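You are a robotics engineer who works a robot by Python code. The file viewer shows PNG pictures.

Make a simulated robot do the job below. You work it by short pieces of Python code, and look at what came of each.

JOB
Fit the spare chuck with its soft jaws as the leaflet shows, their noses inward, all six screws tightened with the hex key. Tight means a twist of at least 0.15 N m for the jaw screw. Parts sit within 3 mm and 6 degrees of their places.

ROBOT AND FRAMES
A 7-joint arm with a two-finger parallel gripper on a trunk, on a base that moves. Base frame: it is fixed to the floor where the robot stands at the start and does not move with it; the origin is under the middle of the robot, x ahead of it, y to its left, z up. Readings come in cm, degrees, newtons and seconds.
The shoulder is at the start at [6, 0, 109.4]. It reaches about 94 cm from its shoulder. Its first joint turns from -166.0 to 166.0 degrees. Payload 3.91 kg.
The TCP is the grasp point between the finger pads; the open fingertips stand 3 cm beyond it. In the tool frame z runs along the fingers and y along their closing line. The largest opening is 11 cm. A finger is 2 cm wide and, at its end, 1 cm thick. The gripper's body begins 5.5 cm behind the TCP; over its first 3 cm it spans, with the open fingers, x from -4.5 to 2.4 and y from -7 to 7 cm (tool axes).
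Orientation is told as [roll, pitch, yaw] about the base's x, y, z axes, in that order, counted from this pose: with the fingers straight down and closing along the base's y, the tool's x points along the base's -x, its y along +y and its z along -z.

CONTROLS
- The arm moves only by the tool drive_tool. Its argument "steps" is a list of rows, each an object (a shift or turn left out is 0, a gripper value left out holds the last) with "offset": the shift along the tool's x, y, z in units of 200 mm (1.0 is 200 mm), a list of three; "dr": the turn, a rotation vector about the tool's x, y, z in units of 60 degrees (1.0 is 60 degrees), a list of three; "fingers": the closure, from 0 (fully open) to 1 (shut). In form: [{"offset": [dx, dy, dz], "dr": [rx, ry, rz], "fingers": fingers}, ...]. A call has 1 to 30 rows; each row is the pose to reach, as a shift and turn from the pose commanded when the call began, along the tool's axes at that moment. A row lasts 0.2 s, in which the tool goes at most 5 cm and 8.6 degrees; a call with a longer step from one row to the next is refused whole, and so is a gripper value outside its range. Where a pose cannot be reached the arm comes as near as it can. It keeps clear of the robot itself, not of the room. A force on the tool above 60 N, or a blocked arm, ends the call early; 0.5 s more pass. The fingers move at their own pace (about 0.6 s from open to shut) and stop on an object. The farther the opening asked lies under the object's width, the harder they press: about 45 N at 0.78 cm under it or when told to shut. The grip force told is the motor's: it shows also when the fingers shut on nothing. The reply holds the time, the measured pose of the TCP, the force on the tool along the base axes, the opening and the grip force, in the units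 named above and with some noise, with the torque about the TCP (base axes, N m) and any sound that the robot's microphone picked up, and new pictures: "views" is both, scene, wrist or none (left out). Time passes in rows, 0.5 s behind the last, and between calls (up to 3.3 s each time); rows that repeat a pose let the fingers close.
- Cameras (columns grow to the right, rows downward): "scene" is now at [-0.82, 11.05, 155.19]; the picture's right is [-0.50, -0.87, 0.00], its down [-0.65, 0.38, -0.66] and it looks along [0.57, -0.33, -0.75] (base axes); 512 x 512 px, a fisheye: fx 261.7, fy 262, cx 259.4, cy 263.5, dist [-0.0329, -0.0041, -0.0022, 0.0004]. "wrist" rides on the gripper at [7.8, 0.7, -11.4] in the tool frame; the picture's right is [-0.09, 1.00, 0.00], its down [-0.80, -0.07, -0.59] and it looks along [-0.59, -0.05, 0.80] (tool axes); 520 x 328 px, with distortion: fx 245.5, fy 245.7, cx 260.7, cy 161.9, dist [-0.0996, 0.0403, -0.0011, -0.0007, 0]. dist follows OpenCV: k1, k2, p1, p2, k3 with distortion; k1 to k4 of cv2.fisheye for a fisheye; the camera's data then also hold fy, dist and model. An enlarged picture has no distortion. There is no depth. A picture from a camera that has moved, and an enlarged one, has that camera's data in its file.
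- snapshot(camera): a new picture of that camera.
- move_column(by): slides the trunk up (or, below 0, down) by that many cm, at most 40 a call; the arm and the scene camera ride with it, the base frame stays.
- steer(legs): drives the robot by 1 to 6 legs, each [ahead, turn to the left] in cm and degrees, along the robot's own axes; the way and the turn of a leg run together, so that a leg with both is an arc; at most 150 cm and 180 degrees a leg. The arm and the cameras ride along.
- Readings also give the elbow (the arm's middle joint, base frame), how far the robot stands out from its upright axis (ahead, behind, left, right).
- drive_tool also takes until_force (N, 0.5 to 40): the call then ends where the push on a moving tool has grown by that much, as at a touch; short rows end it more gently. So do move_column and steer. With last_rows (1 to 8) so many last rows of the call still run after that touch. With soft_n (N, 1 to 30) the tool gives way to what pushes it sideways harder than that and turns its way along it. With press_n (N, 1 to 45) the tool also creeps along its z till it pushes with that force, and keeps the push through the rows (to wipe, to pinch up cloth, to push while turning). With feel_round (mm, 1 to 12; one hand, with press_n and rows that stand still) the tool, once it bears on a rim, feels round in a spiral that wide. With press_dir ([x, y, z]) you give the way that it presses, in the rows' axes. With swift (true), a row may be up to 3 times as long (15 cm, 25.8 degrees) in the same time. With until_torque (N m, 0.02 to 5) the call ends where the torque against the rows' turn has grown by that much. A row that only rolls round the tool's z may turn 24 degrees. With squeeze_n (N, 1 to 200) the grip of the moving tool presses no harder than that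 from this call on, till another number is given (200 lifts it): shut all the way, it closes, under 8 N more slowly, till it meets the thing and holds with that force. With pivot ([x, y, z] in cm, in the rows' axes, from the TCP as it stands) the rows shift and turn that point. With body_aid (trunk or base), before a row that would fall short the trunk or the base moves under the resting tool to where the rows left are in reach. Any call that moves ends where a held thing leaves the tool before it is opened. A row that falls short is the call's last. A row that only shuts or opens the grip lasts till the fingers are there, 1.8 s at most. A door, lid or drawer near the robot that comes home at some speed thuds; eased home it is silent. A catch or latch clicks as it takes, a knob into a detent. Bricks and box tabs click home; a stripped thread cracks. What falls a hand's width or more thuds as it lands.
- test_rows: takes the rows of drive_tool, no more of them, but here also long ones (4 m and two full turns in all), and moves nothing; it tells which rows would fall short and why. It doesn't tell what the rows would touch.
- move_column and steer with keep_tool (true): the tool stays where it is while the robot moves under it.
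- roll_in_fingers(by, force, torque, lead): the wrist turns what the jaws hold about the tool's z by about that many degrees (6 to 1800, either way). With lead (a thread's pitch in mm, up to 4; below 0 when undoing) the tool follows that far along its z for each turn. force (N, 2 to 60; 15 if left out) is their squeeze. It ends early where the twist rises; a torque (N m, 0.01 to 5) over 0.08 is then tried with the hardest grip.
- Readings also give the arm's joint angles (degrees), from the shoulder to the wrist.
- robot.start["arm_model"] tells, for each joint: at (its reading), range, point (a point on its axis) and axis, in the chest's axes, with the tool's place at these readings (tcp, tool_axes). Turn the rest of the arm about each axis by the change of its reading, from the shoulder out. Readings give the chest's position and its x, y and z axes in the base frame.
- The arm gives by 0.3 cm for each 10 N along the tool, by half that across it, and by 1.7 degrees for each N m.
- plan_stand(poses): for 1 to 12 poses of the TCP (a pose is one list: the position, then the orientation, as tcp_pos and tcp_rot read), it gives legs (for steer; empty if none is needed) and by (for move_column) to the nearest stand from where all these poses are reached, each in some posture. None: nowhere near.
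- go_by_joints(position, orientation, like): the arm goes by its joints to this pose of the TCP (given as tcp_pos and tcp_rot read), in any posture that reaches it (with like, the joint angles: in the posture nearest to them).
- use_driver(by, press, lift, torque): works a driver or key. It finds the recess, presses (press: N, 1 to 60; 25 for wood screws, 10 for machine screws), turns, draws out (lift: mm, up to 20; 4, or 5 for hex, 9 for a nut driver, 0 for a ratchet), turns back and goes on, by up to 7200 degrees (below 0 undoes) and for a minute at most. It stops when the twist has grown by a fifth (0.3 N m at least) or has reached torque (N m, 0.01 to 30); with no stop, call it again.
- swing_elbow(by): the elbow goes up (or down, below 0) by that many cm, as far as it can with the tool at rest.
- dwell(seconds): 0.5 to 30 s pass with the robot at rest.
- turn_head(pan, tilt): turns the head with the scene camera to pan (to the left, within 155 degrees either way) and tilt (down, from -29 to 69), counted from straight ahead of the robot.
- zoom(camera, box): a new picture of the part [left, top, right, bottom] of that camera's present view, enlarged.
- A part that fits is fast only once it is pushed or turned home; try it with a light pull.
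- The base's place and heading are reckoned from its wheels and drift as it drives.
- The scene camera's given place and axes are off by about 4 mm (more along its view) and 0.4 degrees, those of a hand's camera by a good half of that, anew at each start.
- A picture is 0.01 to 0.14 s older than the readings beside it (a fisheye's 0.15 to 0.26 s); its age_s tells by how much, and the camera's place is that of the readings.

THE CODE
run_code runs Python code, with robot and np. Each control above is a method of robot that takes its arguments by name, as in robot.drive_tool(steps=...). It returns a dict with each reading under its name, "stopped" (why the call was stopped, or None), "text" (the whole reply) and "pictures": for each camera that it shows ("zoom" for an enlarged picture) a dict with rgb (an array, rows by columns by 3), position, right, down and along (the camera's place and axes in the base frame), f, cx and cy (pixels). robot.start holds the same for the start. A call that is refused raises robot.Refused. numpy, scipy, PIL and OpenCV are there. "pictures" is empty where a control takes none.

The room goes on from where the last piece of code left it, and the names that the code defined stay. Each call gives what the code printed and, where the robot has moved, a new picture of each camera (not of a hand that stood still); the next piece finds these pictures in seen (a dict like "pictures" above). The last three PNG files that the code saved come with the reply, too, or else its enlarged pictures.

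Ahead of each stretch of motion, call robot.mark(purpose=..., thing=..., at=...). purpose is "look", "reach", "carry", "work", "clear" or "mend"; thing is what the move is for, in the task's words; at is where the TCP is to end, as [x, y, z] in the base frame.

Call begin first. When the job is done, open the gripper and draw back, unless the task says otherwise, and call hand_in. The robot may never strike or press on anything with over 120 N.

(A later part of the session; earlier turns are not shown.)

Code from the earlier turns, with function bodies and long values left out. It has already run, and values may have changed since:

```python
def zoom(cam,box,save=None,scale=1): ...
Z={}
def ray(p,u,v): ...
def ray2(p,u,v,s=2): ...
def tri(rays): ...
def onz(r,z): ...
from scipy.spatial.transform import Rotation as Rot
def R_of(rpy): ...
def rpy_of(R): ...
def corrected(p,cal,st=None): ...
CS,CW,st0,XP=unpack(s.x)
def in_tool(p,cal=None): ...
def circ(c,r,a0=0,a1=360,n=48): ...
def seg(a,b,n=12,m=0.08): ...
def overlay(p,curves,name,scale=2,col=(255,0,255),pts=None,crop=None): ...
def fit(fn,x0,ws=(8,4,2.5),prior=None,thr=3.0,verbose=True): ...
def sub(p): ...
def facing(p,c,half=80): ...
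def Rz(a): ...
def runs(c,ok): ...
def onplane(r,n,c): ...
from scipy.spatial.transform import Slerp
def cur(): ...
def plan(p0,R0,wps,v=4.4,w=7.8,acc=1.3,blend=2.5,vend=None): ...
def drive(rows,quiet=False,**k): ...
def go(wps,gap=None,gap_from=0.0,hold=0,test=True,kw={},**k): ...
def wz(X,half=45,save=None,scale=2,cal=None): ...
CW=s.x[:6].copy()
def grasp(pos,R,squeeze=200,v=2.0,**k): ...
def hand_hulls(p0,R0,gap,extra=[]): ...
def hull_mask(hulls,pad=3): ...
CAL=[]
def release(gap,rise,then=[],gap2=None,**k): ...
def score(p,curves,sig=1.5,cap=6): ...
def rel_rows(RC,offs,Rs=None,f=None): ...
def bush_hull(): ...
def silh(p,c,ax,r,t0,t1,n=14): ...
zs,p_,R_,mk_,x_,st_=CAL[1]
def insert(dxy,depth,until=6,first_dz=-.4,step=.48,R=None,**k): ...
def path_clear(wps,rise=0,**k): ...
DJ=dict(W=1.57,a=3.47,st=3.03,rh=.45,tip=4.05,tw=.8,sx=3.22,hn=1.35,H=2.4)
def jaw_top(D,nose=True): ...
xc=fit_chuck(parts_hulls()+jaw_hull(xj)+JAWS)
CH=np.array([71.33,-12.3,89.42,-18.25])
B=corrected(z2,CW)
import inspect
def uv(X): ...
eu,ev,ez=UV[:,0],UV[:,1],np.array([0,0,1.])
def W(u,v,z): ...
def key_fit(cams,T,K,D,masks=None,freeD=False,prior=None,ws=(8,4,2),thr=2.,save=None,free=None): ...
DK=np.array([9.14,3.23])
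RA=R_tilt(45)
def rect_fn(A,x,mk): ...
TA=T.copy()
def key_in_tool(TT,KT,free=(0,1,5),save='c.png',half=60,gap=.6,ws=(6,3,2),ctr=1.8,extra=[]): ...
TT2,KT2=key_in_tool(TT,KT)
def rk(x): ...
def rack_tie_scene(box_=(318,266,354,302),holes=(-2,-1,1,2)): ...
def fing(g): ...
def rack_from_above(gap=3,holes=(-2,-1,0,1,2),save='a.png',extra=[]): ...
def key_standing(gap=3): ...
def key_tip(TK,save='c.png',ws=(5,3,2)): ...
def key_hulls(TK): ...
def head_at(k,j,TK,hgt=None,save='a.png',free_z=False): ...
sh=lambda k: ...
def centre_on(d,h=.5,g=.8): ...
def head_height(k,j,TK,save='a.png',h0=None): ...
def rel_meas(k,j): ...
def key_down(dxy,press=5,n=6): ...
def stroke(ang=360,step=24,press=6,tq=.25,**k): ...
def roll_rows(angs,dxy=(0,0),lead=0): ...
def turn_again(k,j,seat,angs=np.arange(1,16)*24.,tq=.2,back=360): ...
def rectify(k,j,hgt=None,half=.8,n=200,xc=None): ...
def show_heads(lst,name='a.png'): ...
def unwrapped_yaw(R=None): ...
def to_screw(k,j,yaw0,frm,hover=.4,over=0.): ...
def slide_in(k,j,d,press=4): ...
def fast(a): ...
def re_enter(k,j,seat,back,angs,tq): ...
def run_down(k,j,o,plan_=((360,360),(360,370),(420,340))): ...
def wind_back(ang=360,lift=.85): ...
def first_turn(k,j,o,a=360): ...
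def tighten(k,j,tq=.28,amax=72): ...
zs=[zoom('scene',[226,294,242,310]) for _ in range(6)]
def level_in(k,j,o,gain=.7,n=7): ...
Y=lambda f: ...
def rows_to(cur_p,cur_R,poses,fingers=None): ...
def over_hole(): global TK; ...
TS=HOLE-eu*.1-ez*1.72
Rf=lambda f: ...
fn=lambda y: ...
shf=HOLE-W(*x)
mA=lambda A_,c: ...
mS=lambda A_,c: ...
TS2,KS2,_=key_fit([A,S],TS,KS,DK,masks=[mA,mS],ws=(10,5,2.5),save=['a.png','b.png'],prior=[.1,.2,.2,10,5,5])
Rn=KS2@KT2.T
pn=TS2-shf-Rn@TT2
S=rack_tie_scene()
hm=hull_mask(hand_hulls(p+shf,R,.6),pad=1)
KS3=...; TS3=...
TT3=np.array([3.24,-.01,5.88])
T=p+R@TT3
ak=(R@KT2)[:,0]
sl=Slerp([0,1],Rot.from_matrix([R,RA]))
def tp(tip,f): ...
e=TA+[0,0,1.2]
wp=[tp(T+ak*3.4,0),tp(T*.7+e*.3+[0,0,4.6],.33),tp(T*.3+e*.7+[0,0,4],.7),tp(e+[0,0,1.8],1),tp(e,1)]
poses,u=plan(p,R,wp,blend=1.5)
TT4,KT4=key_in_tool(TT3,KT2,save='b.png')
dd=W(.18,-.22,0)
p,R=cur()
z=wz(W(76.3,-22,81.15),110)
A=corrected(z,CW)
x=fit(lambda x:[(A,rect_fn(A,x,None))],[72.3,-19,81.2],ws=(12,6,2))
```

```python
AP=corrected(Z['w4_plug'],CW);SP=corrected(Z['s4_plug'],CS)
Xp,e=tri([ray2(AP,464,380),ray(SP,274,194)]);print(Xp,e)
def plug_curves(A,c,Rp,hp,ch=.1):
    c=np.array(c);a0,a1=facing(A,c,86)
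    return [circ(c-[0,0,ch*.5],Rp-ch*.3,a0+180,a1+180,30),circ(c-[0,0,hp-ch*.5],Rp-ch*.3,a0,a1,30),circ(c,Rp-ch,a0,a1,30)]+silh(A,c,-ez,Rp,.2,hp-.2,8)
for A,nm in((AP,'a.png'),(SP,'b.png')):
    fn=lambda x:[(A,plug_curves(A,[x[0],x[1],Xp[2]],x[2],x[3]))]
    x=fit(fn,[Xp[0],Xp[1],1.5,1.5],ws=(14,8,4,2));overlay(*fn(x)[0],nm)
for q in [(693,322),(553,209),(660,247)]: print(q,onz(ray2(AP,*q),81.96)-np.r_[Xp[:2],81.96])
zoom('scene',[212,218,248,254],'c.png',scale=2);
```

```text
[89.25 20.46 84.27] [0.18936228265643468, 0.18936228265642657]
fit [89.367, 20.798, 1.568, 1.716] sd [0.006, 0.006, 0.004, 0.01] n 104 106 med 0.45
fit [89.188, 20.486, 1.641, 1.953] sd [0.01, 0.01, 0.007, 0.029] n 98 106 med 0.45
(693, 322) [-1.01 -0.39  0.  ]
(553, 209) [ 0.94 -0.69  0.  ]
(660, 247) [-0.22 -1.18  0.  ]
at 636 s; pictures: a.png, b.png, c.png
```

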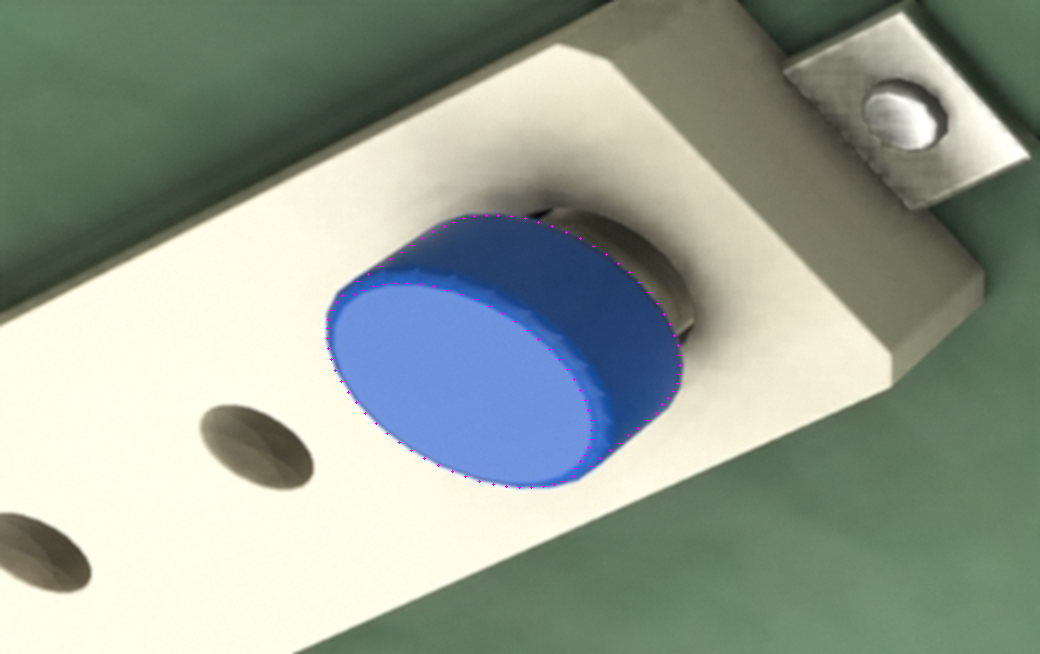

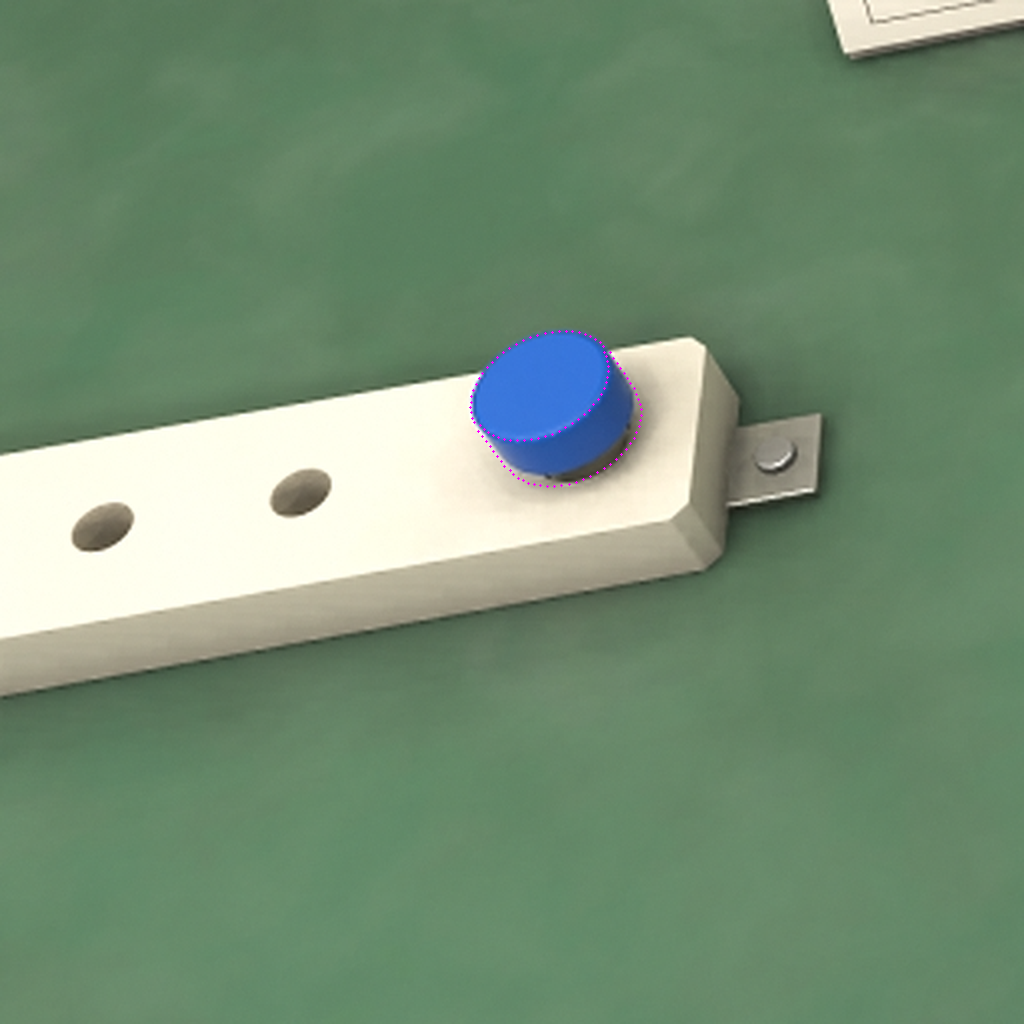

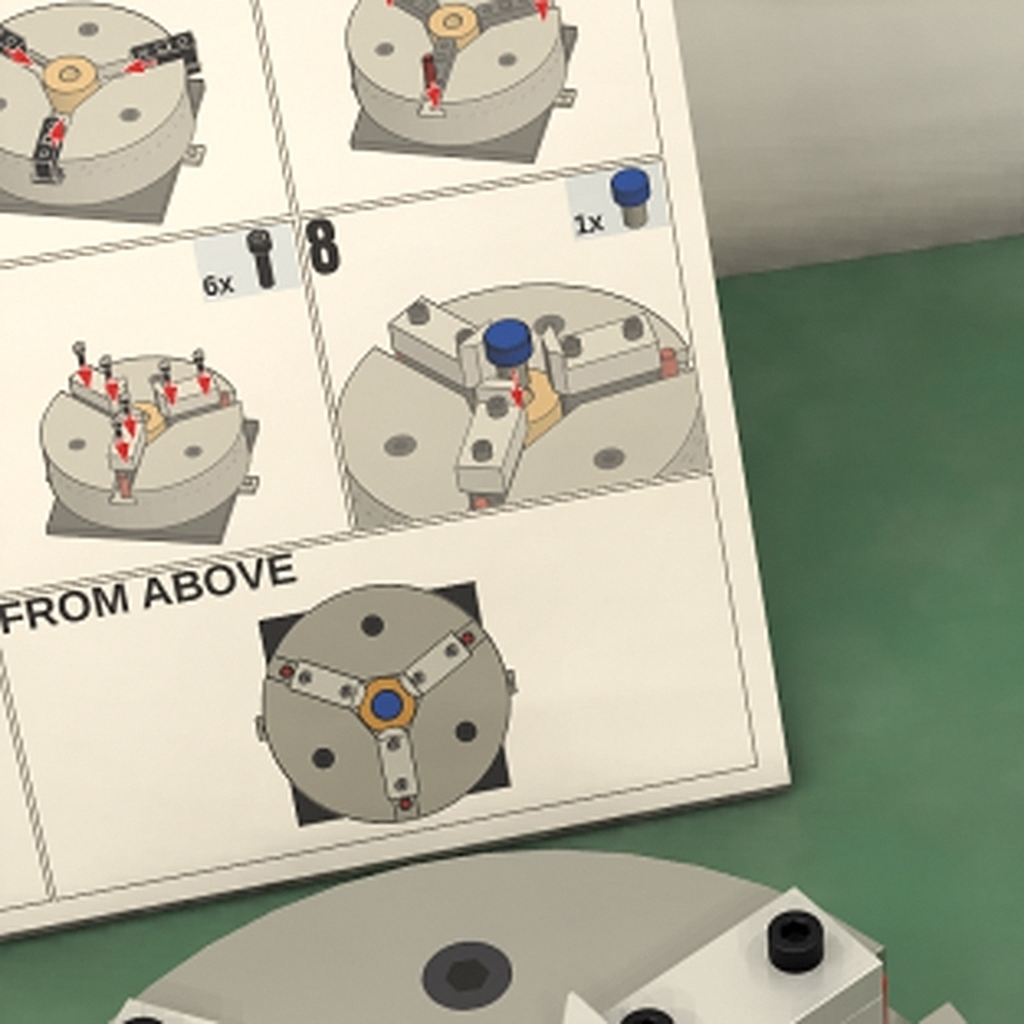

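```python
zf=zoom('wrist',[200,100,330,182],'a.png');TF=in_tool(sub(zf));ex=np.array([1.,0,0])
im=zf['rgb'].astype(int);blue=(im[...,2]>im[...,0]+15)
for v in range(40,320,22):
    c=np.where(blue[v])[0]
    if len(c)>5: print(v,onplane(ray(TF,c.min(),v),ex,ex*.9),onplane(ray(TF,c.max(),v),ex,ex*.9))
PL=np.array([89.3,20.6,84.33]);RP=R_of([0,6,CH[3]+300-360]);PT_=np.array([.79,0,2.1]);pp=PL-RP@PT_;print(pp,RP)
p,R=cur();sl=Slerp([0,1],Rot.from_matrix([R,RP]));Rf=lambda f:sl([f]).as_matrix()[0]
wp=[(np.array([66,-35,102.]),Rf(.5)),(np.array([73,-12,104.]),Rf(.9)),(np.array([82,12,101.]),RP),(pp+[-.5,-.5,5.5],RP),(pp+[0,0,2.2],RP)]
path_clear(wp,rise=4,blend=4);poses,u=plan(p,R,[(p+[0,0,4],R)]+wp,blend=4);print(len(poses),[(round(float(np.hypot(*(a[:2]-CH[:2]))),1),round(float(a[2]),1)) for a,b in poses[::2]])
print(robot.test_rows(steps=rows_to(p,R,poses[::2]+[(pp,RP)]))['text'])
```

```text
62 [ 0.9  -1.08  3.09] [0.9  1.28 2.65]
84 [ 0.9  -1.34  2.35] [0.9  1.33 1.88]
106 [ 0.9  -1.35  1.63] [0.9  1.34 1.18]
128 [ 0.9  -1.33  0.96] [0.9  1.29 0.55]
150 [ 0.9  -1.33  0.34] [ 0.9   1.7  -0.11]
172 [ 0.9  -1.77 -0.18] [ 0.9   1.7  -0.67]
194 [ 0.9  -1.77 -0.72] [ 0.9   1.68 -1.19]
216 [ 0.9  -1.74 -1.23] [ 0.9   1.65 -1.67]
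238 [ 0.9  -1.71 -1.71] [ 0.9   1.68 -2.13]
260 [ 0.9  -1.75 -2.16] [ 0.9   1.7  -2.56]
282 [ 0.9  -1.77 -2.57] [ 0.9   1.71 -2.96]
304 [ 0.9  -1.76 -2.97] [ 0.9   1.71 -3.34]
[89.5  19.62 86.34] [[-0.2   0.98 -0.02]
 [ 0.97  0.2   0.1 ]
 [ 0.1   0.   -0.99]]
leaflet clearance [12.52 11.23 14.94 20.14]
25 [(37.9, 84.2), (36.2, 89.1), (30.2, 95.1), (24.0, 101.0), (15.7, 102.6), (7.3, 103.3), (2.2, 103.8), (10.2, 102.9), (18.6, 101.9), (27.0, 100.2), (33.0, 94.8), (36.1, 90.5), (36.7, 88.5)]
every row is in reach
at 636 s; pictures: scene, wrist, a.png
```

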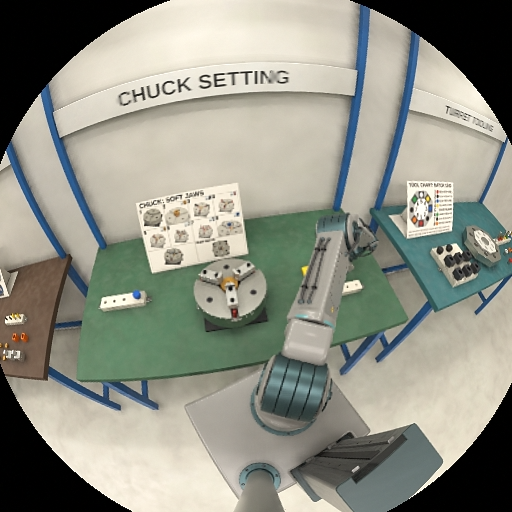

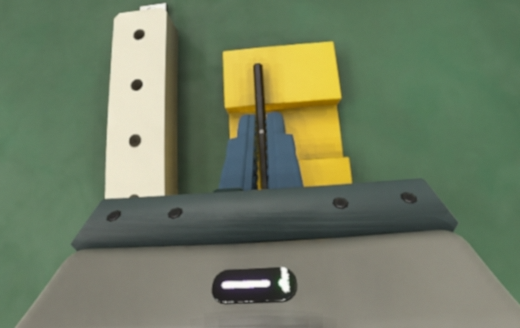

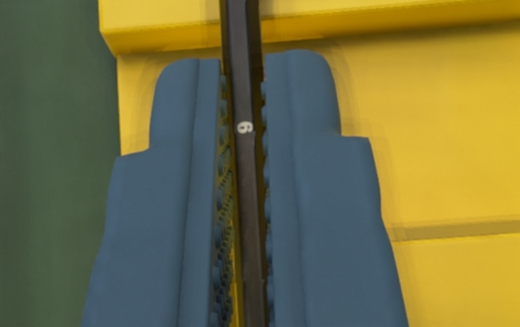

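```python
RP=R_of([0,3,CH[3]+300-360]);PT_=np.array([.76,0,2.1]);pp=PL-RP@PT_
p,R=cur();sl=Slerp([0,1],Rot.from_matrix([R,RP]));Rf=lambda f:sl([f]).as_matrix()[0]
wp=[(np.array([66,-36,100.5]),Rf(.5)),(np.array([73,-12,103.]),Rf(.9)),(np.array([82,11,100.]),RP),(pp+[-.5,-.5,5.5],RP),(pp+[0,0,2.0],RP)]
robot.mark(purpose='reach',thing='blue plug',at=pp.round(1).tolist())
r=release(2.2,4.5,wp,gap2=4.6,blend=3.5)
def find_plug(c,gap,Rp=1.56,hp=1.7,save='a.png',free='xyR'):
    p,R=cur();c=np.array(c,float);z=wz(c-[0,0,.8],60);A=corrected(z,CW);mk=hull_mask(hand_hulls(p,R,gap+.15),pad=2)
    best=max((score(A,plug_curves(A,c+[a,b,0],Rp,hp),3),a,b) for a in np.arange(-.7,.71,.07) for b in np.arange(-.7,.71,.07));c=c+[best[1],best[2],0]
    sel=[(i,a,b) for i,q in enumerate(plug_curves(A,c,Rp,hp)) for a,b in runs(q,mk(A,q))]
    fn=lambda y:(lambda al:[(A,[al[i][a:b] for i,a,b in sel])])(plug_curves(A,[y[0],y[1],c[2]],y[2],y[3]))
    y=fit(fn,[c[0],c[1],Rp,hp],ws=(6,3,2),thr=1.5);overlay(*fn(y)[0],save);return np.r_[y[:2],c[2]],y[2],y[3],A
X1,Rp,hp,A1=find_plug(PL,4.6);p,R=cur();print(R.T@(X1-p),rpy_of(R))
Z['s5_key']=sub(zoom('scene',[296,246,346,296],'b.png'));Z['s5_chuck']=sub(zoom('scene',[190,250,275,335],'c.png',scale=2))
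```

```text
t 642.1 p [89.59, 19.93, 88.7] [0.1, 3.3, -78.4] F [0.6, 0.0, 0.3] T [0.0, 0.0, -0.01] gap 4.56 0.1 q [-37.3, 70.7, -33.7, 60.7, 41.7, 58.9, 78.9] ["joints allow a turn about the tool's z of: [100.0, -290.0]"]
fit [89.265, 19.804, 1.608, 1.796] sd [0.004, 0.005, 0.003, 0.029] n 90 106 med 0.56
[-0.19 -0.3   4.44] [  0.03   3.15 -78.43]
at 642 s; pictures: scene, wrist, a.png, b.png, c.png
```

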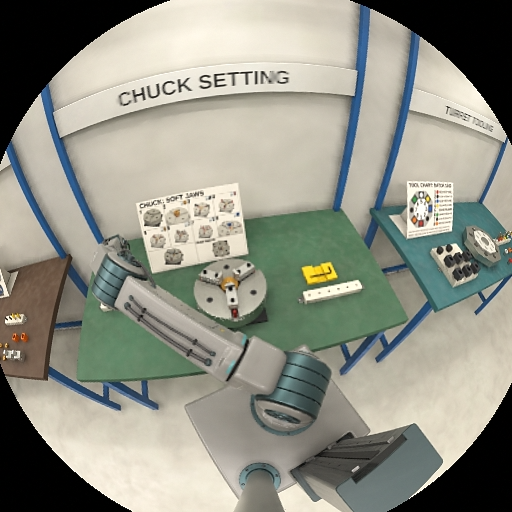

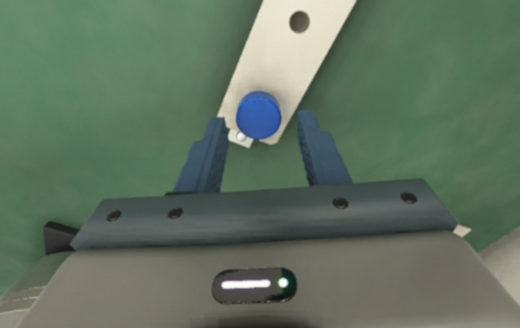

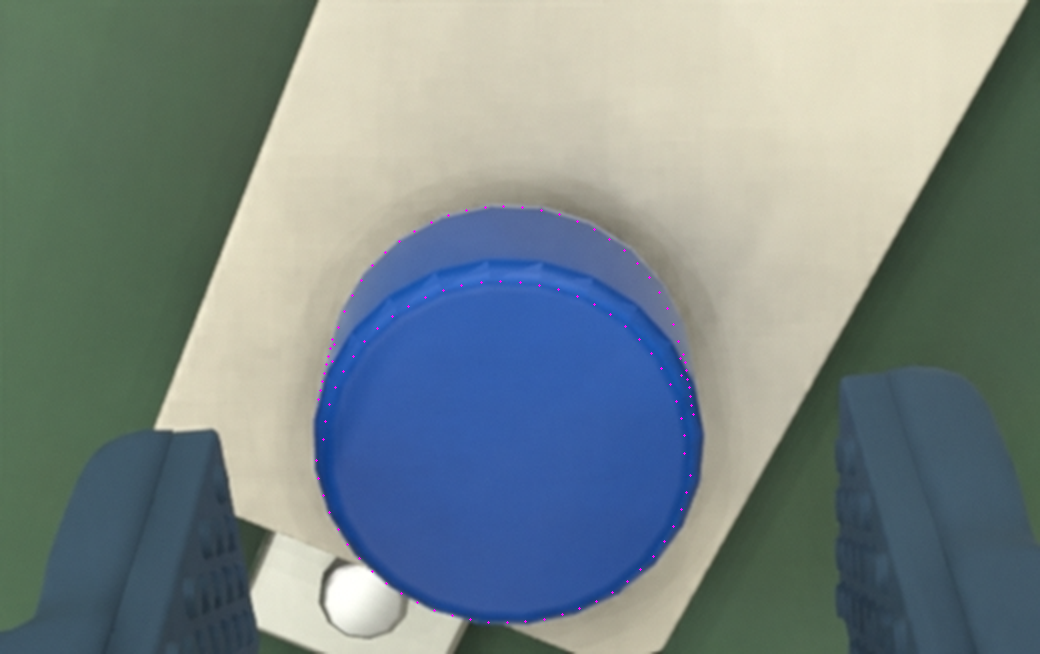

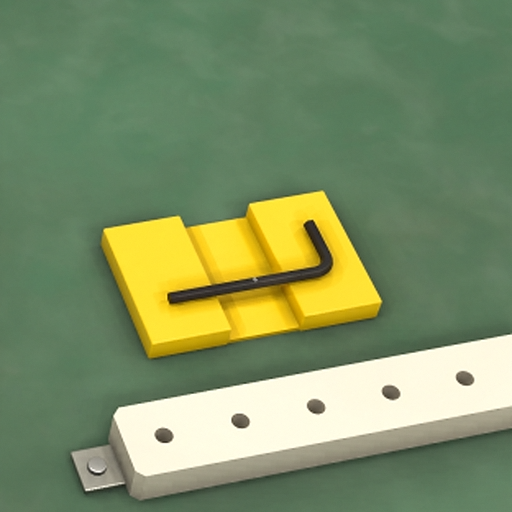

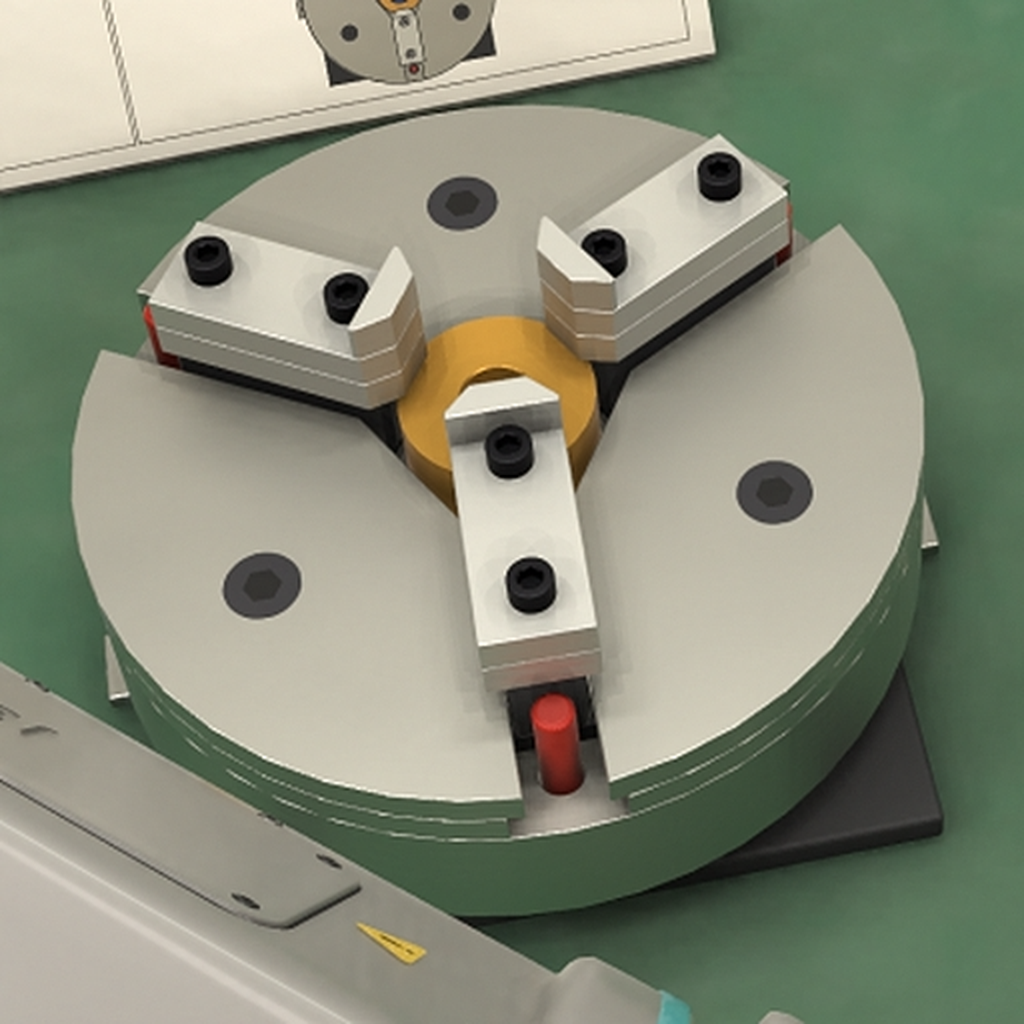

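```python
sideL=[(0,322),(300,168),(555,44)];sideR=[(295,652),(600,518),(890,386)]
def onr(A,q,z): return onz(ray2(A,*q),z)
h1=onr(AP,(257,447),81.96);h2=onr(AP,(35,552),81.96);print('pin hole spacing',np.linalg.norm(h1-h2))
dv=(h2-h1)/np.linalg.norm(h2-h1);du=np.cross(dv,ez)
print('edges',[round(float((onr(AP,q,81.96)-h1)@du),2) for q in sideL+sideR],'plug hole from pin hole',np.linalg.norm(np.array([89.28,20.32])-h1[:2]))
zt=sub(zoom('wrist',[200,0,380,150],'a.png'));AT=corrected(zt,CW);print(zt['rgb'].shape)
def rack_cs(x,w):
    c=np.array(x[:3]);v=Rz(x[3])[:,0];u=np.cross(v,ez)
    return [circ(c,x[4],n=24),seg(c+u*w+v*1,c+u*w-v*5,20),seg(c-u*w+v*1,c-u*w-v*4.5,20)]
h=onz(ray(corrected(seen['wrist'],CW),299,21),81.96);print(h)
W0=np.mean([abs((onr(AP,q,81.96)-h1)@du) for q in sideL+sideR]);print(W0)
x=fit(lambda x:[(AT,rack_cs(x,W0))],[*h,71.8,.58],ws=(14,8,4,2));overlay(AT,rack_cs(x,W0),'a.png')
```

```text
pin hole spacing 4.505525551573107
edges [2.73, 2.75, 2.71, -2.7, -2.72, -2.68] plug hole from pin hole 6.598725347989779
(327, 520, 3)
[91.29 26.25 81.96]
2.7144680041721077
fit [91.302, 26.196, 82.073, 71.714, 0.682] sd [0.006, 0.006, 0.026, 0.129, 0.004] n 62 64 med 0.06
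at 642 s; pictures: a.png
```

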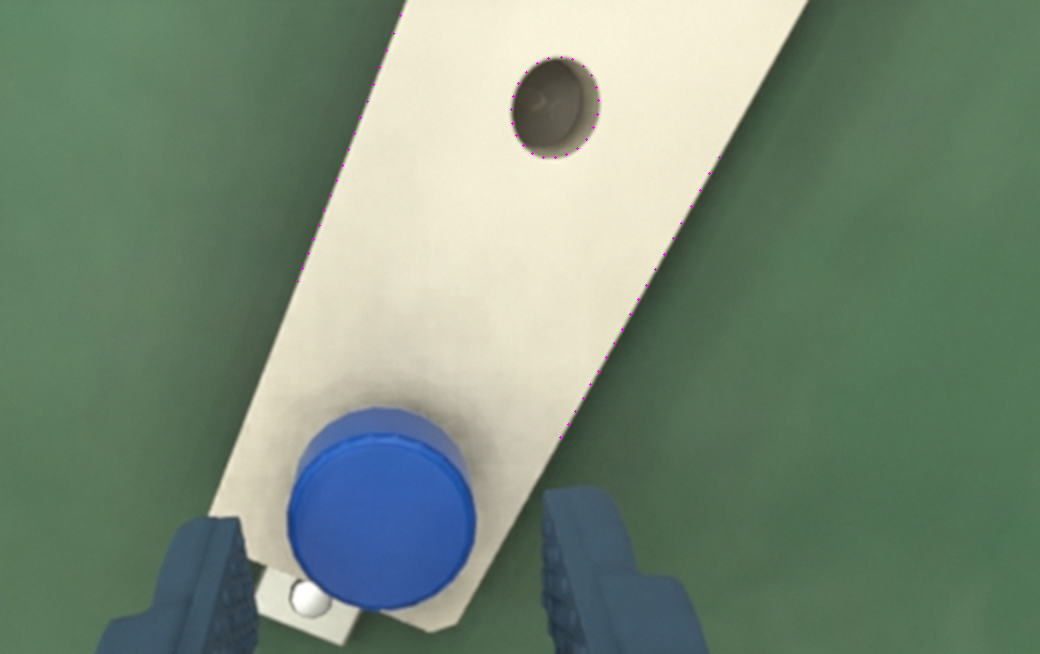

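```python
X1,Rp,hp,A1=find_plug([89.25,20.04,84.8],4.6);p,R=cur();l=R.T@(X1-p);print(l);RPL=Rp
dd=R@((l-PT_)*[.93,.93,1]);dxy=np.r_[dd[:2],0]
r=drive(rel_rows(R,[dxy*.5+[0,0,dd[2]*.15],dxy*.9+[0,0,dd[2]*.45],dxy+[0,0,dd[2]*.8],dd]))
def plug_in_tool(l,gap,Rp=None,hp=1.72,save='a.png'):
    Rp=Rp or RPL;p,R=cur();c=p+R@l;z=wz(c-[0,0,.8],60);A=corrected(z,CW);mk=hull_mask(hand_hulls(p,R,gap+.1),pad=2)
    best=max((score(A,plug_curves(A,c+[a,b,0],Rp,hp),3),a,b) for a in np.arange(-.42,.43,.06) for b in np.arange(-.42,.43,.06));c=c+[best[1],best[2],0]
    sel=[(i,a,b) for i,q in enumerate(plug_curves(A,c,Rp,hp)) for a,b in runs(q,mk(A,q))]
    fn=lambda y:(lambda al:[(A,[al[i][a:b] for i,a,b in sel])])(plug_curves(A,y[:3],Rp,y[3]))
    y=fit(fn,[*c,hp],ws=(6,3,2),thr=1.5);overlay(*fn(y)[0],save);return R.T@(y[:3]-p)
l=plug_in_tool(PT_,4.6);print(l)
```

```text
fit [89.277, 20.011, 1.582, 1.667] sd [0.003, 0.004, 0.002, 0.021] n 97 106 med 0.46
[ 0.03 -0.24  3.98]
t 643.2 p [89.48, 19.38, 86.82] [0.1, 3.3, -78.4] F [-1.0, -0.6, -0.5] T [-0.02, 0.01, 0.0] gap 4.56 0.0 q [-36.7, 72.0, -32.9, 61.2, 42.2, 57.1, 77.9] ["joints allow a turn about the tool's z of: [100.0, -290.0]"]
fit [89.273, 19.945, 84.861, 1.68] sd [0.003, 0.008, 0.019, 0.021] n 101 106 med 0.52
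[0.72 0.03 2.07]
at 643 s; pictures: scene, wrist, a.png
```

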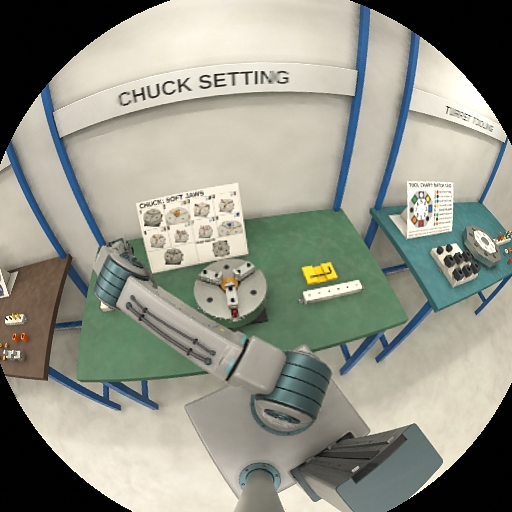

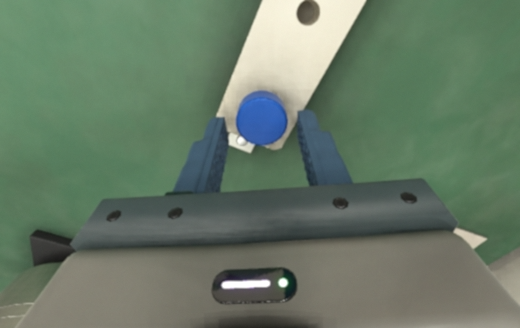

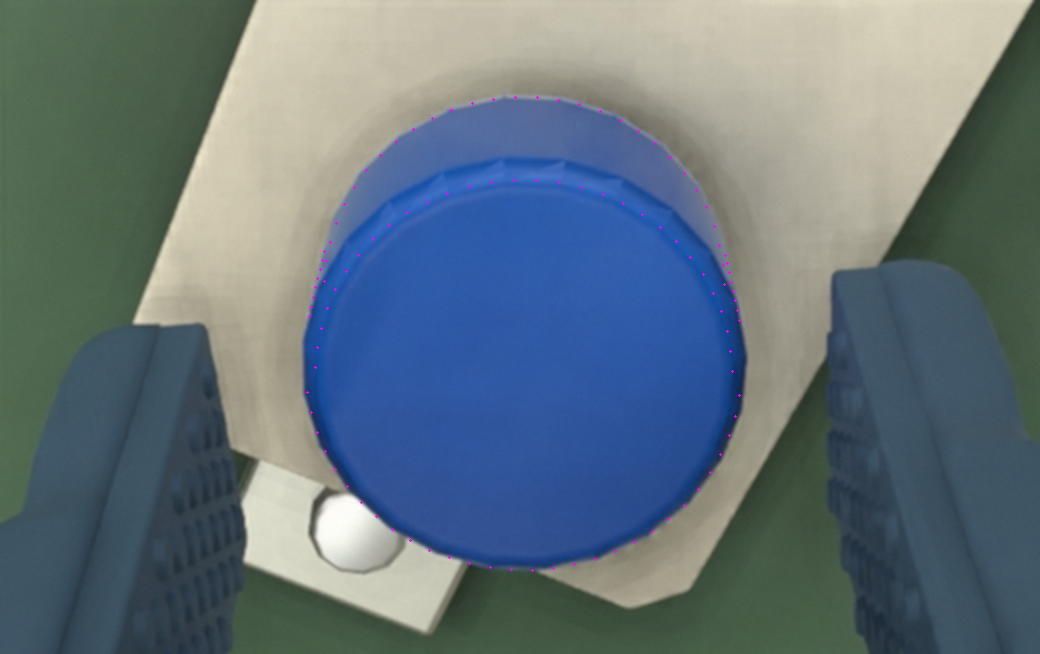

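```python
r=drive([dict(fingers=1.0)],squeeze_n=30)
l=plug_in_tool(l,r['finger_gap']);print(l)
```

```text
t 644.3 p [89.48, 19.37, 86.82] [0.1, 3.3, -78.4] F [0.6, -0.5, -0.2] T [0.0, 0.0, 0.0] gap 3.09 26.4 q [-36.7, 72.0, -32.9, 61.2, 42.1, 57.1, 78.0] ['mean force: [0.06, -0.27, 0.19]', "joints allow a turn about the tool's z of: [100.0, -290.0]"]
fit [89.237, 19.909, 84.835, 1.687] sd [0.005, 0.011, 0.027, 0.022] n 69 74 med 0.48
[ 0.7  -0.02  2.09]
at 644 s; pictures: scene, wrist, a.png
```

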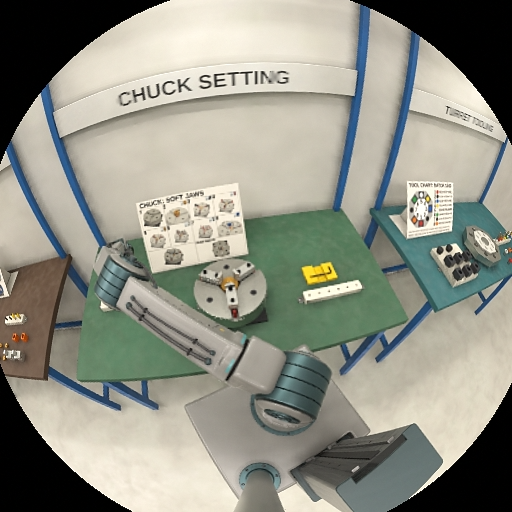

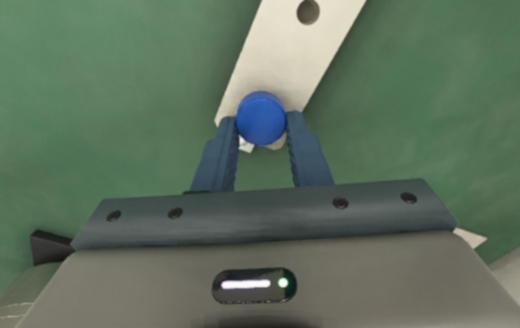

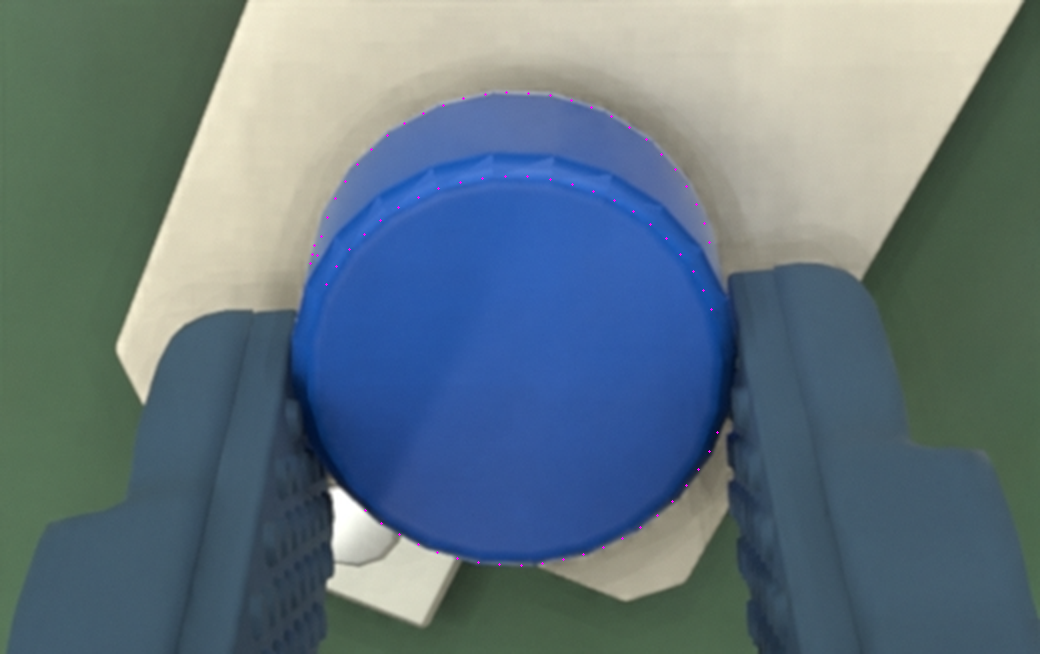

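```python
RPL=1.6;l=plug_in_tool(l,3.09,save=None);print(l)
zs=sub(zoom('scene',[210,262,253,305]));S=corrected(zs,CS)
def nose_cs(x):
    out=[]
    for k in range(3):
        a=CH[3]+60+120*k;c=np.r_[x[:2],x[2]+5.17];Rk=Rz(a);r,t=x[3+2*k],x[4+2*k]
        P=lambda u,v:c+Rk@np.array([r+u,t+v,0])
        out+=[seg(P(0,-.8),P(0,.8),8,.15),seg(P(0,.8),P(.83,1.6),8,.15),seg(P(0,-.8),P(.83,-1.6),8,.15),seg(P(.98,-1.6),P(.98,1.6),10,.1)]
    return out
xc=fit(lambda x:[(S,[circ(np.r_[x[:2],CH[2]+1.25],3.0,a,a+45,14) for a in(-42,78,198)])],CH[:2],ws=(10,5,2))
x=fit(lambda y:[(S,nose_cs(np.r_[xc,CH[2],y]))],[2.35,0,2.35,0,2.35,0],ws=(6,3,2),thr=1.5);overlay(S,nose_cs(np.r_[xc,CH[2],x])+[circ(np.r_[xc,CH[2]+1.25],3.0,n=60)],'a.png')
zs_,p_,R_,mk_,x_,st_=CAL[-1];B=corrected(zs_[3] if len(zs_)>3 else zs_[0],CW);print(rpy_of(R_),x_)
overlay(B,nose_cs(np.r_[x_[:3],x])+[circ(np.r_[x_[:2],x_[2]+1.25],3.0,n=60)],'b.png')
```

```text
fit [89.249, 19.837, 84.671, 1.713] sd [0.004, 0.011, 0.026, 0.022] n 69 73 med 0.44
Traceback (most recent call last):
  File "code187", line 1, in <module>
    RPL=1.6;l=plug_in_tool(l,3.09,save=None);print(l)
              ~~~~~~~~~~~~^^^^^^^^^^^^^^^^^^
  File "code185", line 9, in plug_in_tool
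    y=fit(fn,[*c,hp],ws=(6,3,2),thr=1.5);overlay(*fn(y)[0],save);return R.T@(y[:3]-p)
                                         ~~~~~~~^^^^^^^^^^^^^^^^
  File "code15", line 31, in overlay
    im.save(name)
    ~~~~~~~^^^^^^
ValueError: unknown file extension:
at 644 s; pictures: 2250_zoom.png
```

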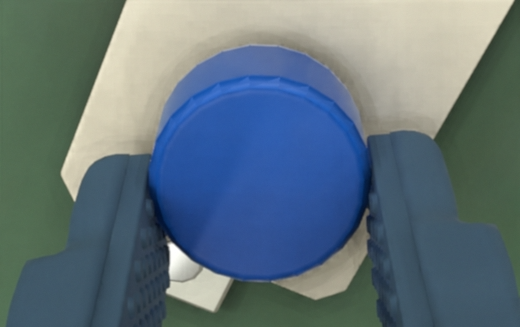

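```python
RPL=1.6;l=plug_in_tool(l,3.09,save='c.png');print(l)
zs=sub(zoom('scene',[210,262,253,305]));S=corrected(zs,CS)
def nose_cs(x):
    out=[]
    for k in range(3):
        a=CH[3]+60+120*k;c=np.r_[x[:2],x[2]+5.17];Rk=Rz(a);r,t=x[3+2*k],x[4+2*k]
        P=lambda u,v:c+Rk@np.array([r+u,t+v,0])
        out+=[seg(P(0,-.8),P(0,.8),8,.15),seg(P(0,.8),P(.83,1.6),8,.15),seg(P(0,-.8),P(.83,-1.6),8,.15),seg(P(.98,-1.6),P(.98,1.6),10,.1)]
    return out
xc=fit(lambda x:[(S,[circ(np.r_[x[:2],CH[2]+1.25],3.0,a,a+45,14) for a in(-42,78,198)])],CH[:2],ws=(10,5,2))
x=fit(lambda y:[(S,nose_cs(np.r_[xc,CH[2],y]))],[2.35,0,2.35,0,2.35,0],ws=(6,3,2),thr=1.5);overlay(S,nose_cs(np.r_[xc,CH[2],x])+[circ(np.r_[xc,CH[2]+1.25],3.0,n=60)],'a.png')
zs_,p_,R_,mk_,x_,st_=CAL[-1];B=corrected(zs_[3] if len(zs_)>3 else zs_[0],CW);print(rpy_of(R_),x_)
overlay(B,nose_cs(np.r_[x_[:3],x])+[circ(np.r_[x_[:2],x_[2]+1.25],3.0,n=60)],'b.png')
```

```text
fit [89.248, 19.838, 84.675, 1.712] sd [0.004, 0.011, 0.026, 0.022] n 70 73 med 0.49
[ 0.62 -0.02  2.25]
fit [71.102, -12.159] sd [0.015, 0.015] n 29 42 med 0.36
fit [2.355, 0.302, 2.642, 0.013, 2.423, -0.134] sd [0.008, 0.014, 0.008, 0.013, 0.008, 0.013] n 102 102 med 0.12
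[  0.25  -0.09 146.23] [ 71.19 -12.07  89.48 -18.13]
at 644 s; pictures: c.png, a.png, b.png
```

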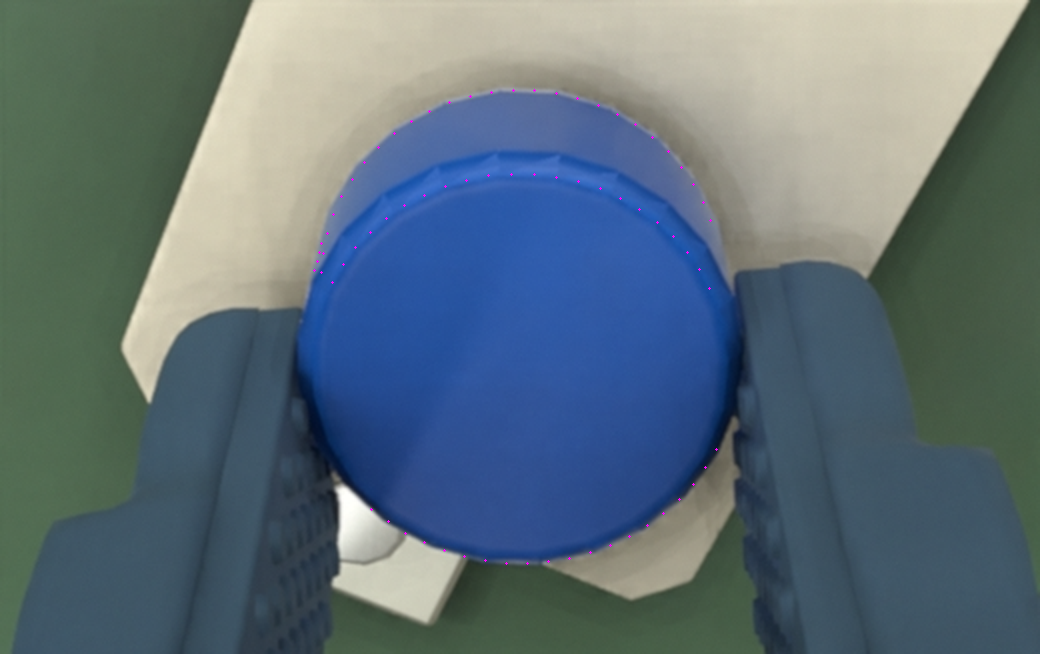

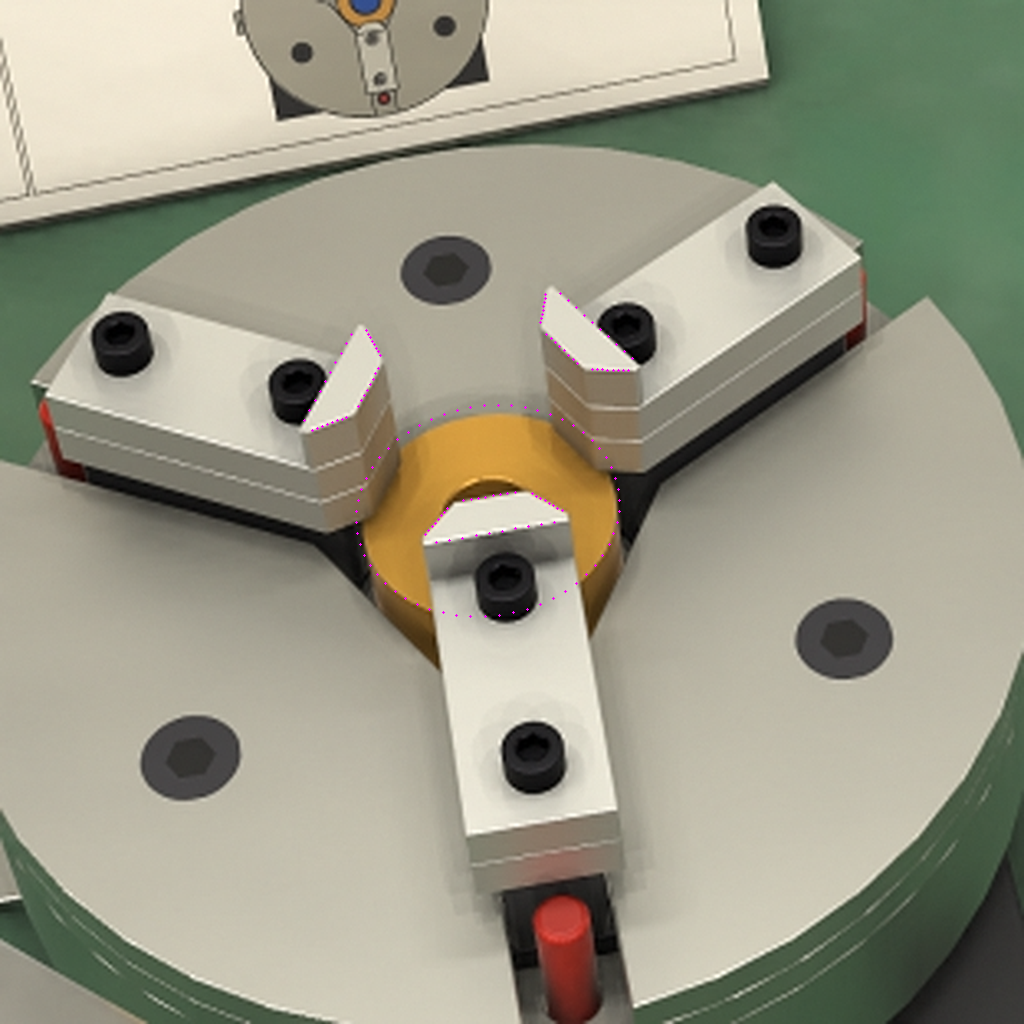

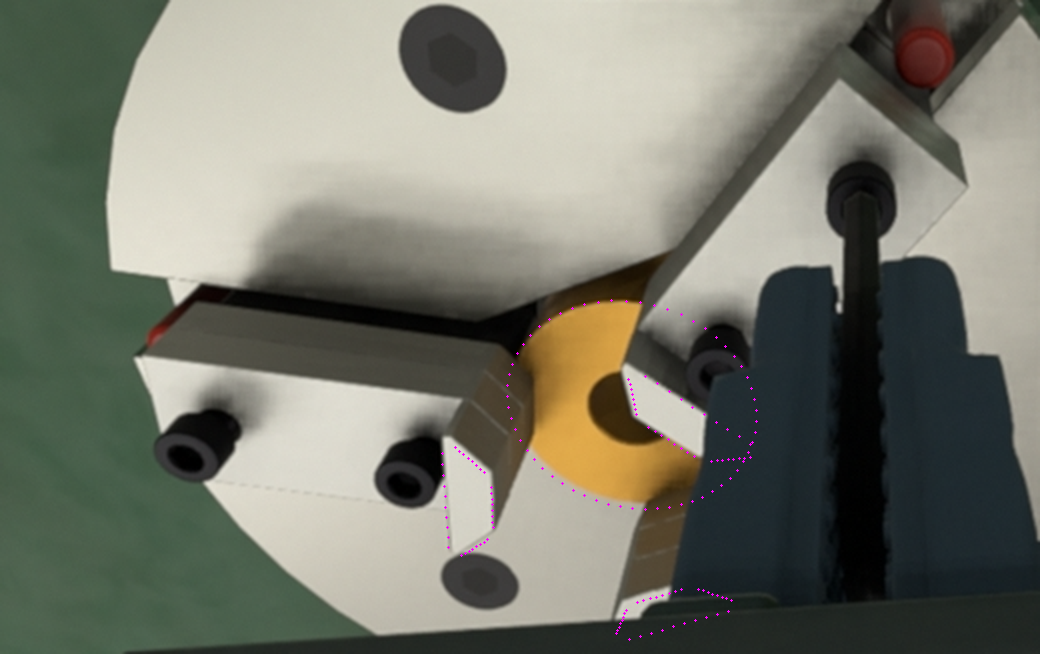

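```python
LP=l.copy();p,R=cur()
top_e=np.array([71.3,-12.3,94.6+.7+.76]);e=top_e-R@LP
wp=[(p+[0,0,4.0],R),(np.r_[(p*.7+e*.3)[:2],100.5],R),(np.r_[(p*.2+e*.8)[:2],104.3],R),(e+[0,0,5.6],R),(e,R)]
poses,u=plan(p,R,wp,blend=1.6);print(len(poses),[(round(float(np.hypot(*((a+b@LP)[:2]-top_e[:2]))),1),round(float((a+b@LP)[2]-4.45),1)) for a,b in poses]);path_clear(wp,blend=1.6)
robot.mark(purpose='carry',thing='blue plug',at=(e-[0,0,3.7]).round(1).tolist())
r=go(wp,blend=1.6,hold=1)
p,R=cur();print(p,rpy_of(R));z=wz(CH[:3]+[0,0,3.5],90,'a.png');zoom('scene',[210,258,253,301],'b.png');
```

```text
16 [(36.8, 81.0), (36.8, 82.9), (35.4, 85.4), (32.4, 88.1), (29.2, 90.8), (26.1, 93.5), (22.1, 94.6), (18.0, 95.4), (13.9, 96.3), (9.9, 97.1), (5.7, 97.5), (2.0, 97.3), (0.0, 95.7), (0.0, 93.5), (0.0, 92.2), (0.0, 91.6)]
leaflet clearance [11.72 10.86 14.82 19.81]
t 647.9 p [71.48, -12.83, 98.24] [0.1, 3.2, -78.4] F [0.2, -0.2, -0.8] T [-0.02, 0.0, 0.03] gap 3.09 26.1 q [-20.0, 36.6, -38.3, 116.8, 39.2, 41.4, 33.8] ["joints allow a turn about the tool's z of: [160.0, -290.0]"]
[ 71.42 -12.97  98.2 ] [  0.01   3.12 -78.31]
at 648 s; pictures: scene, wrist, a.png, b.png
```

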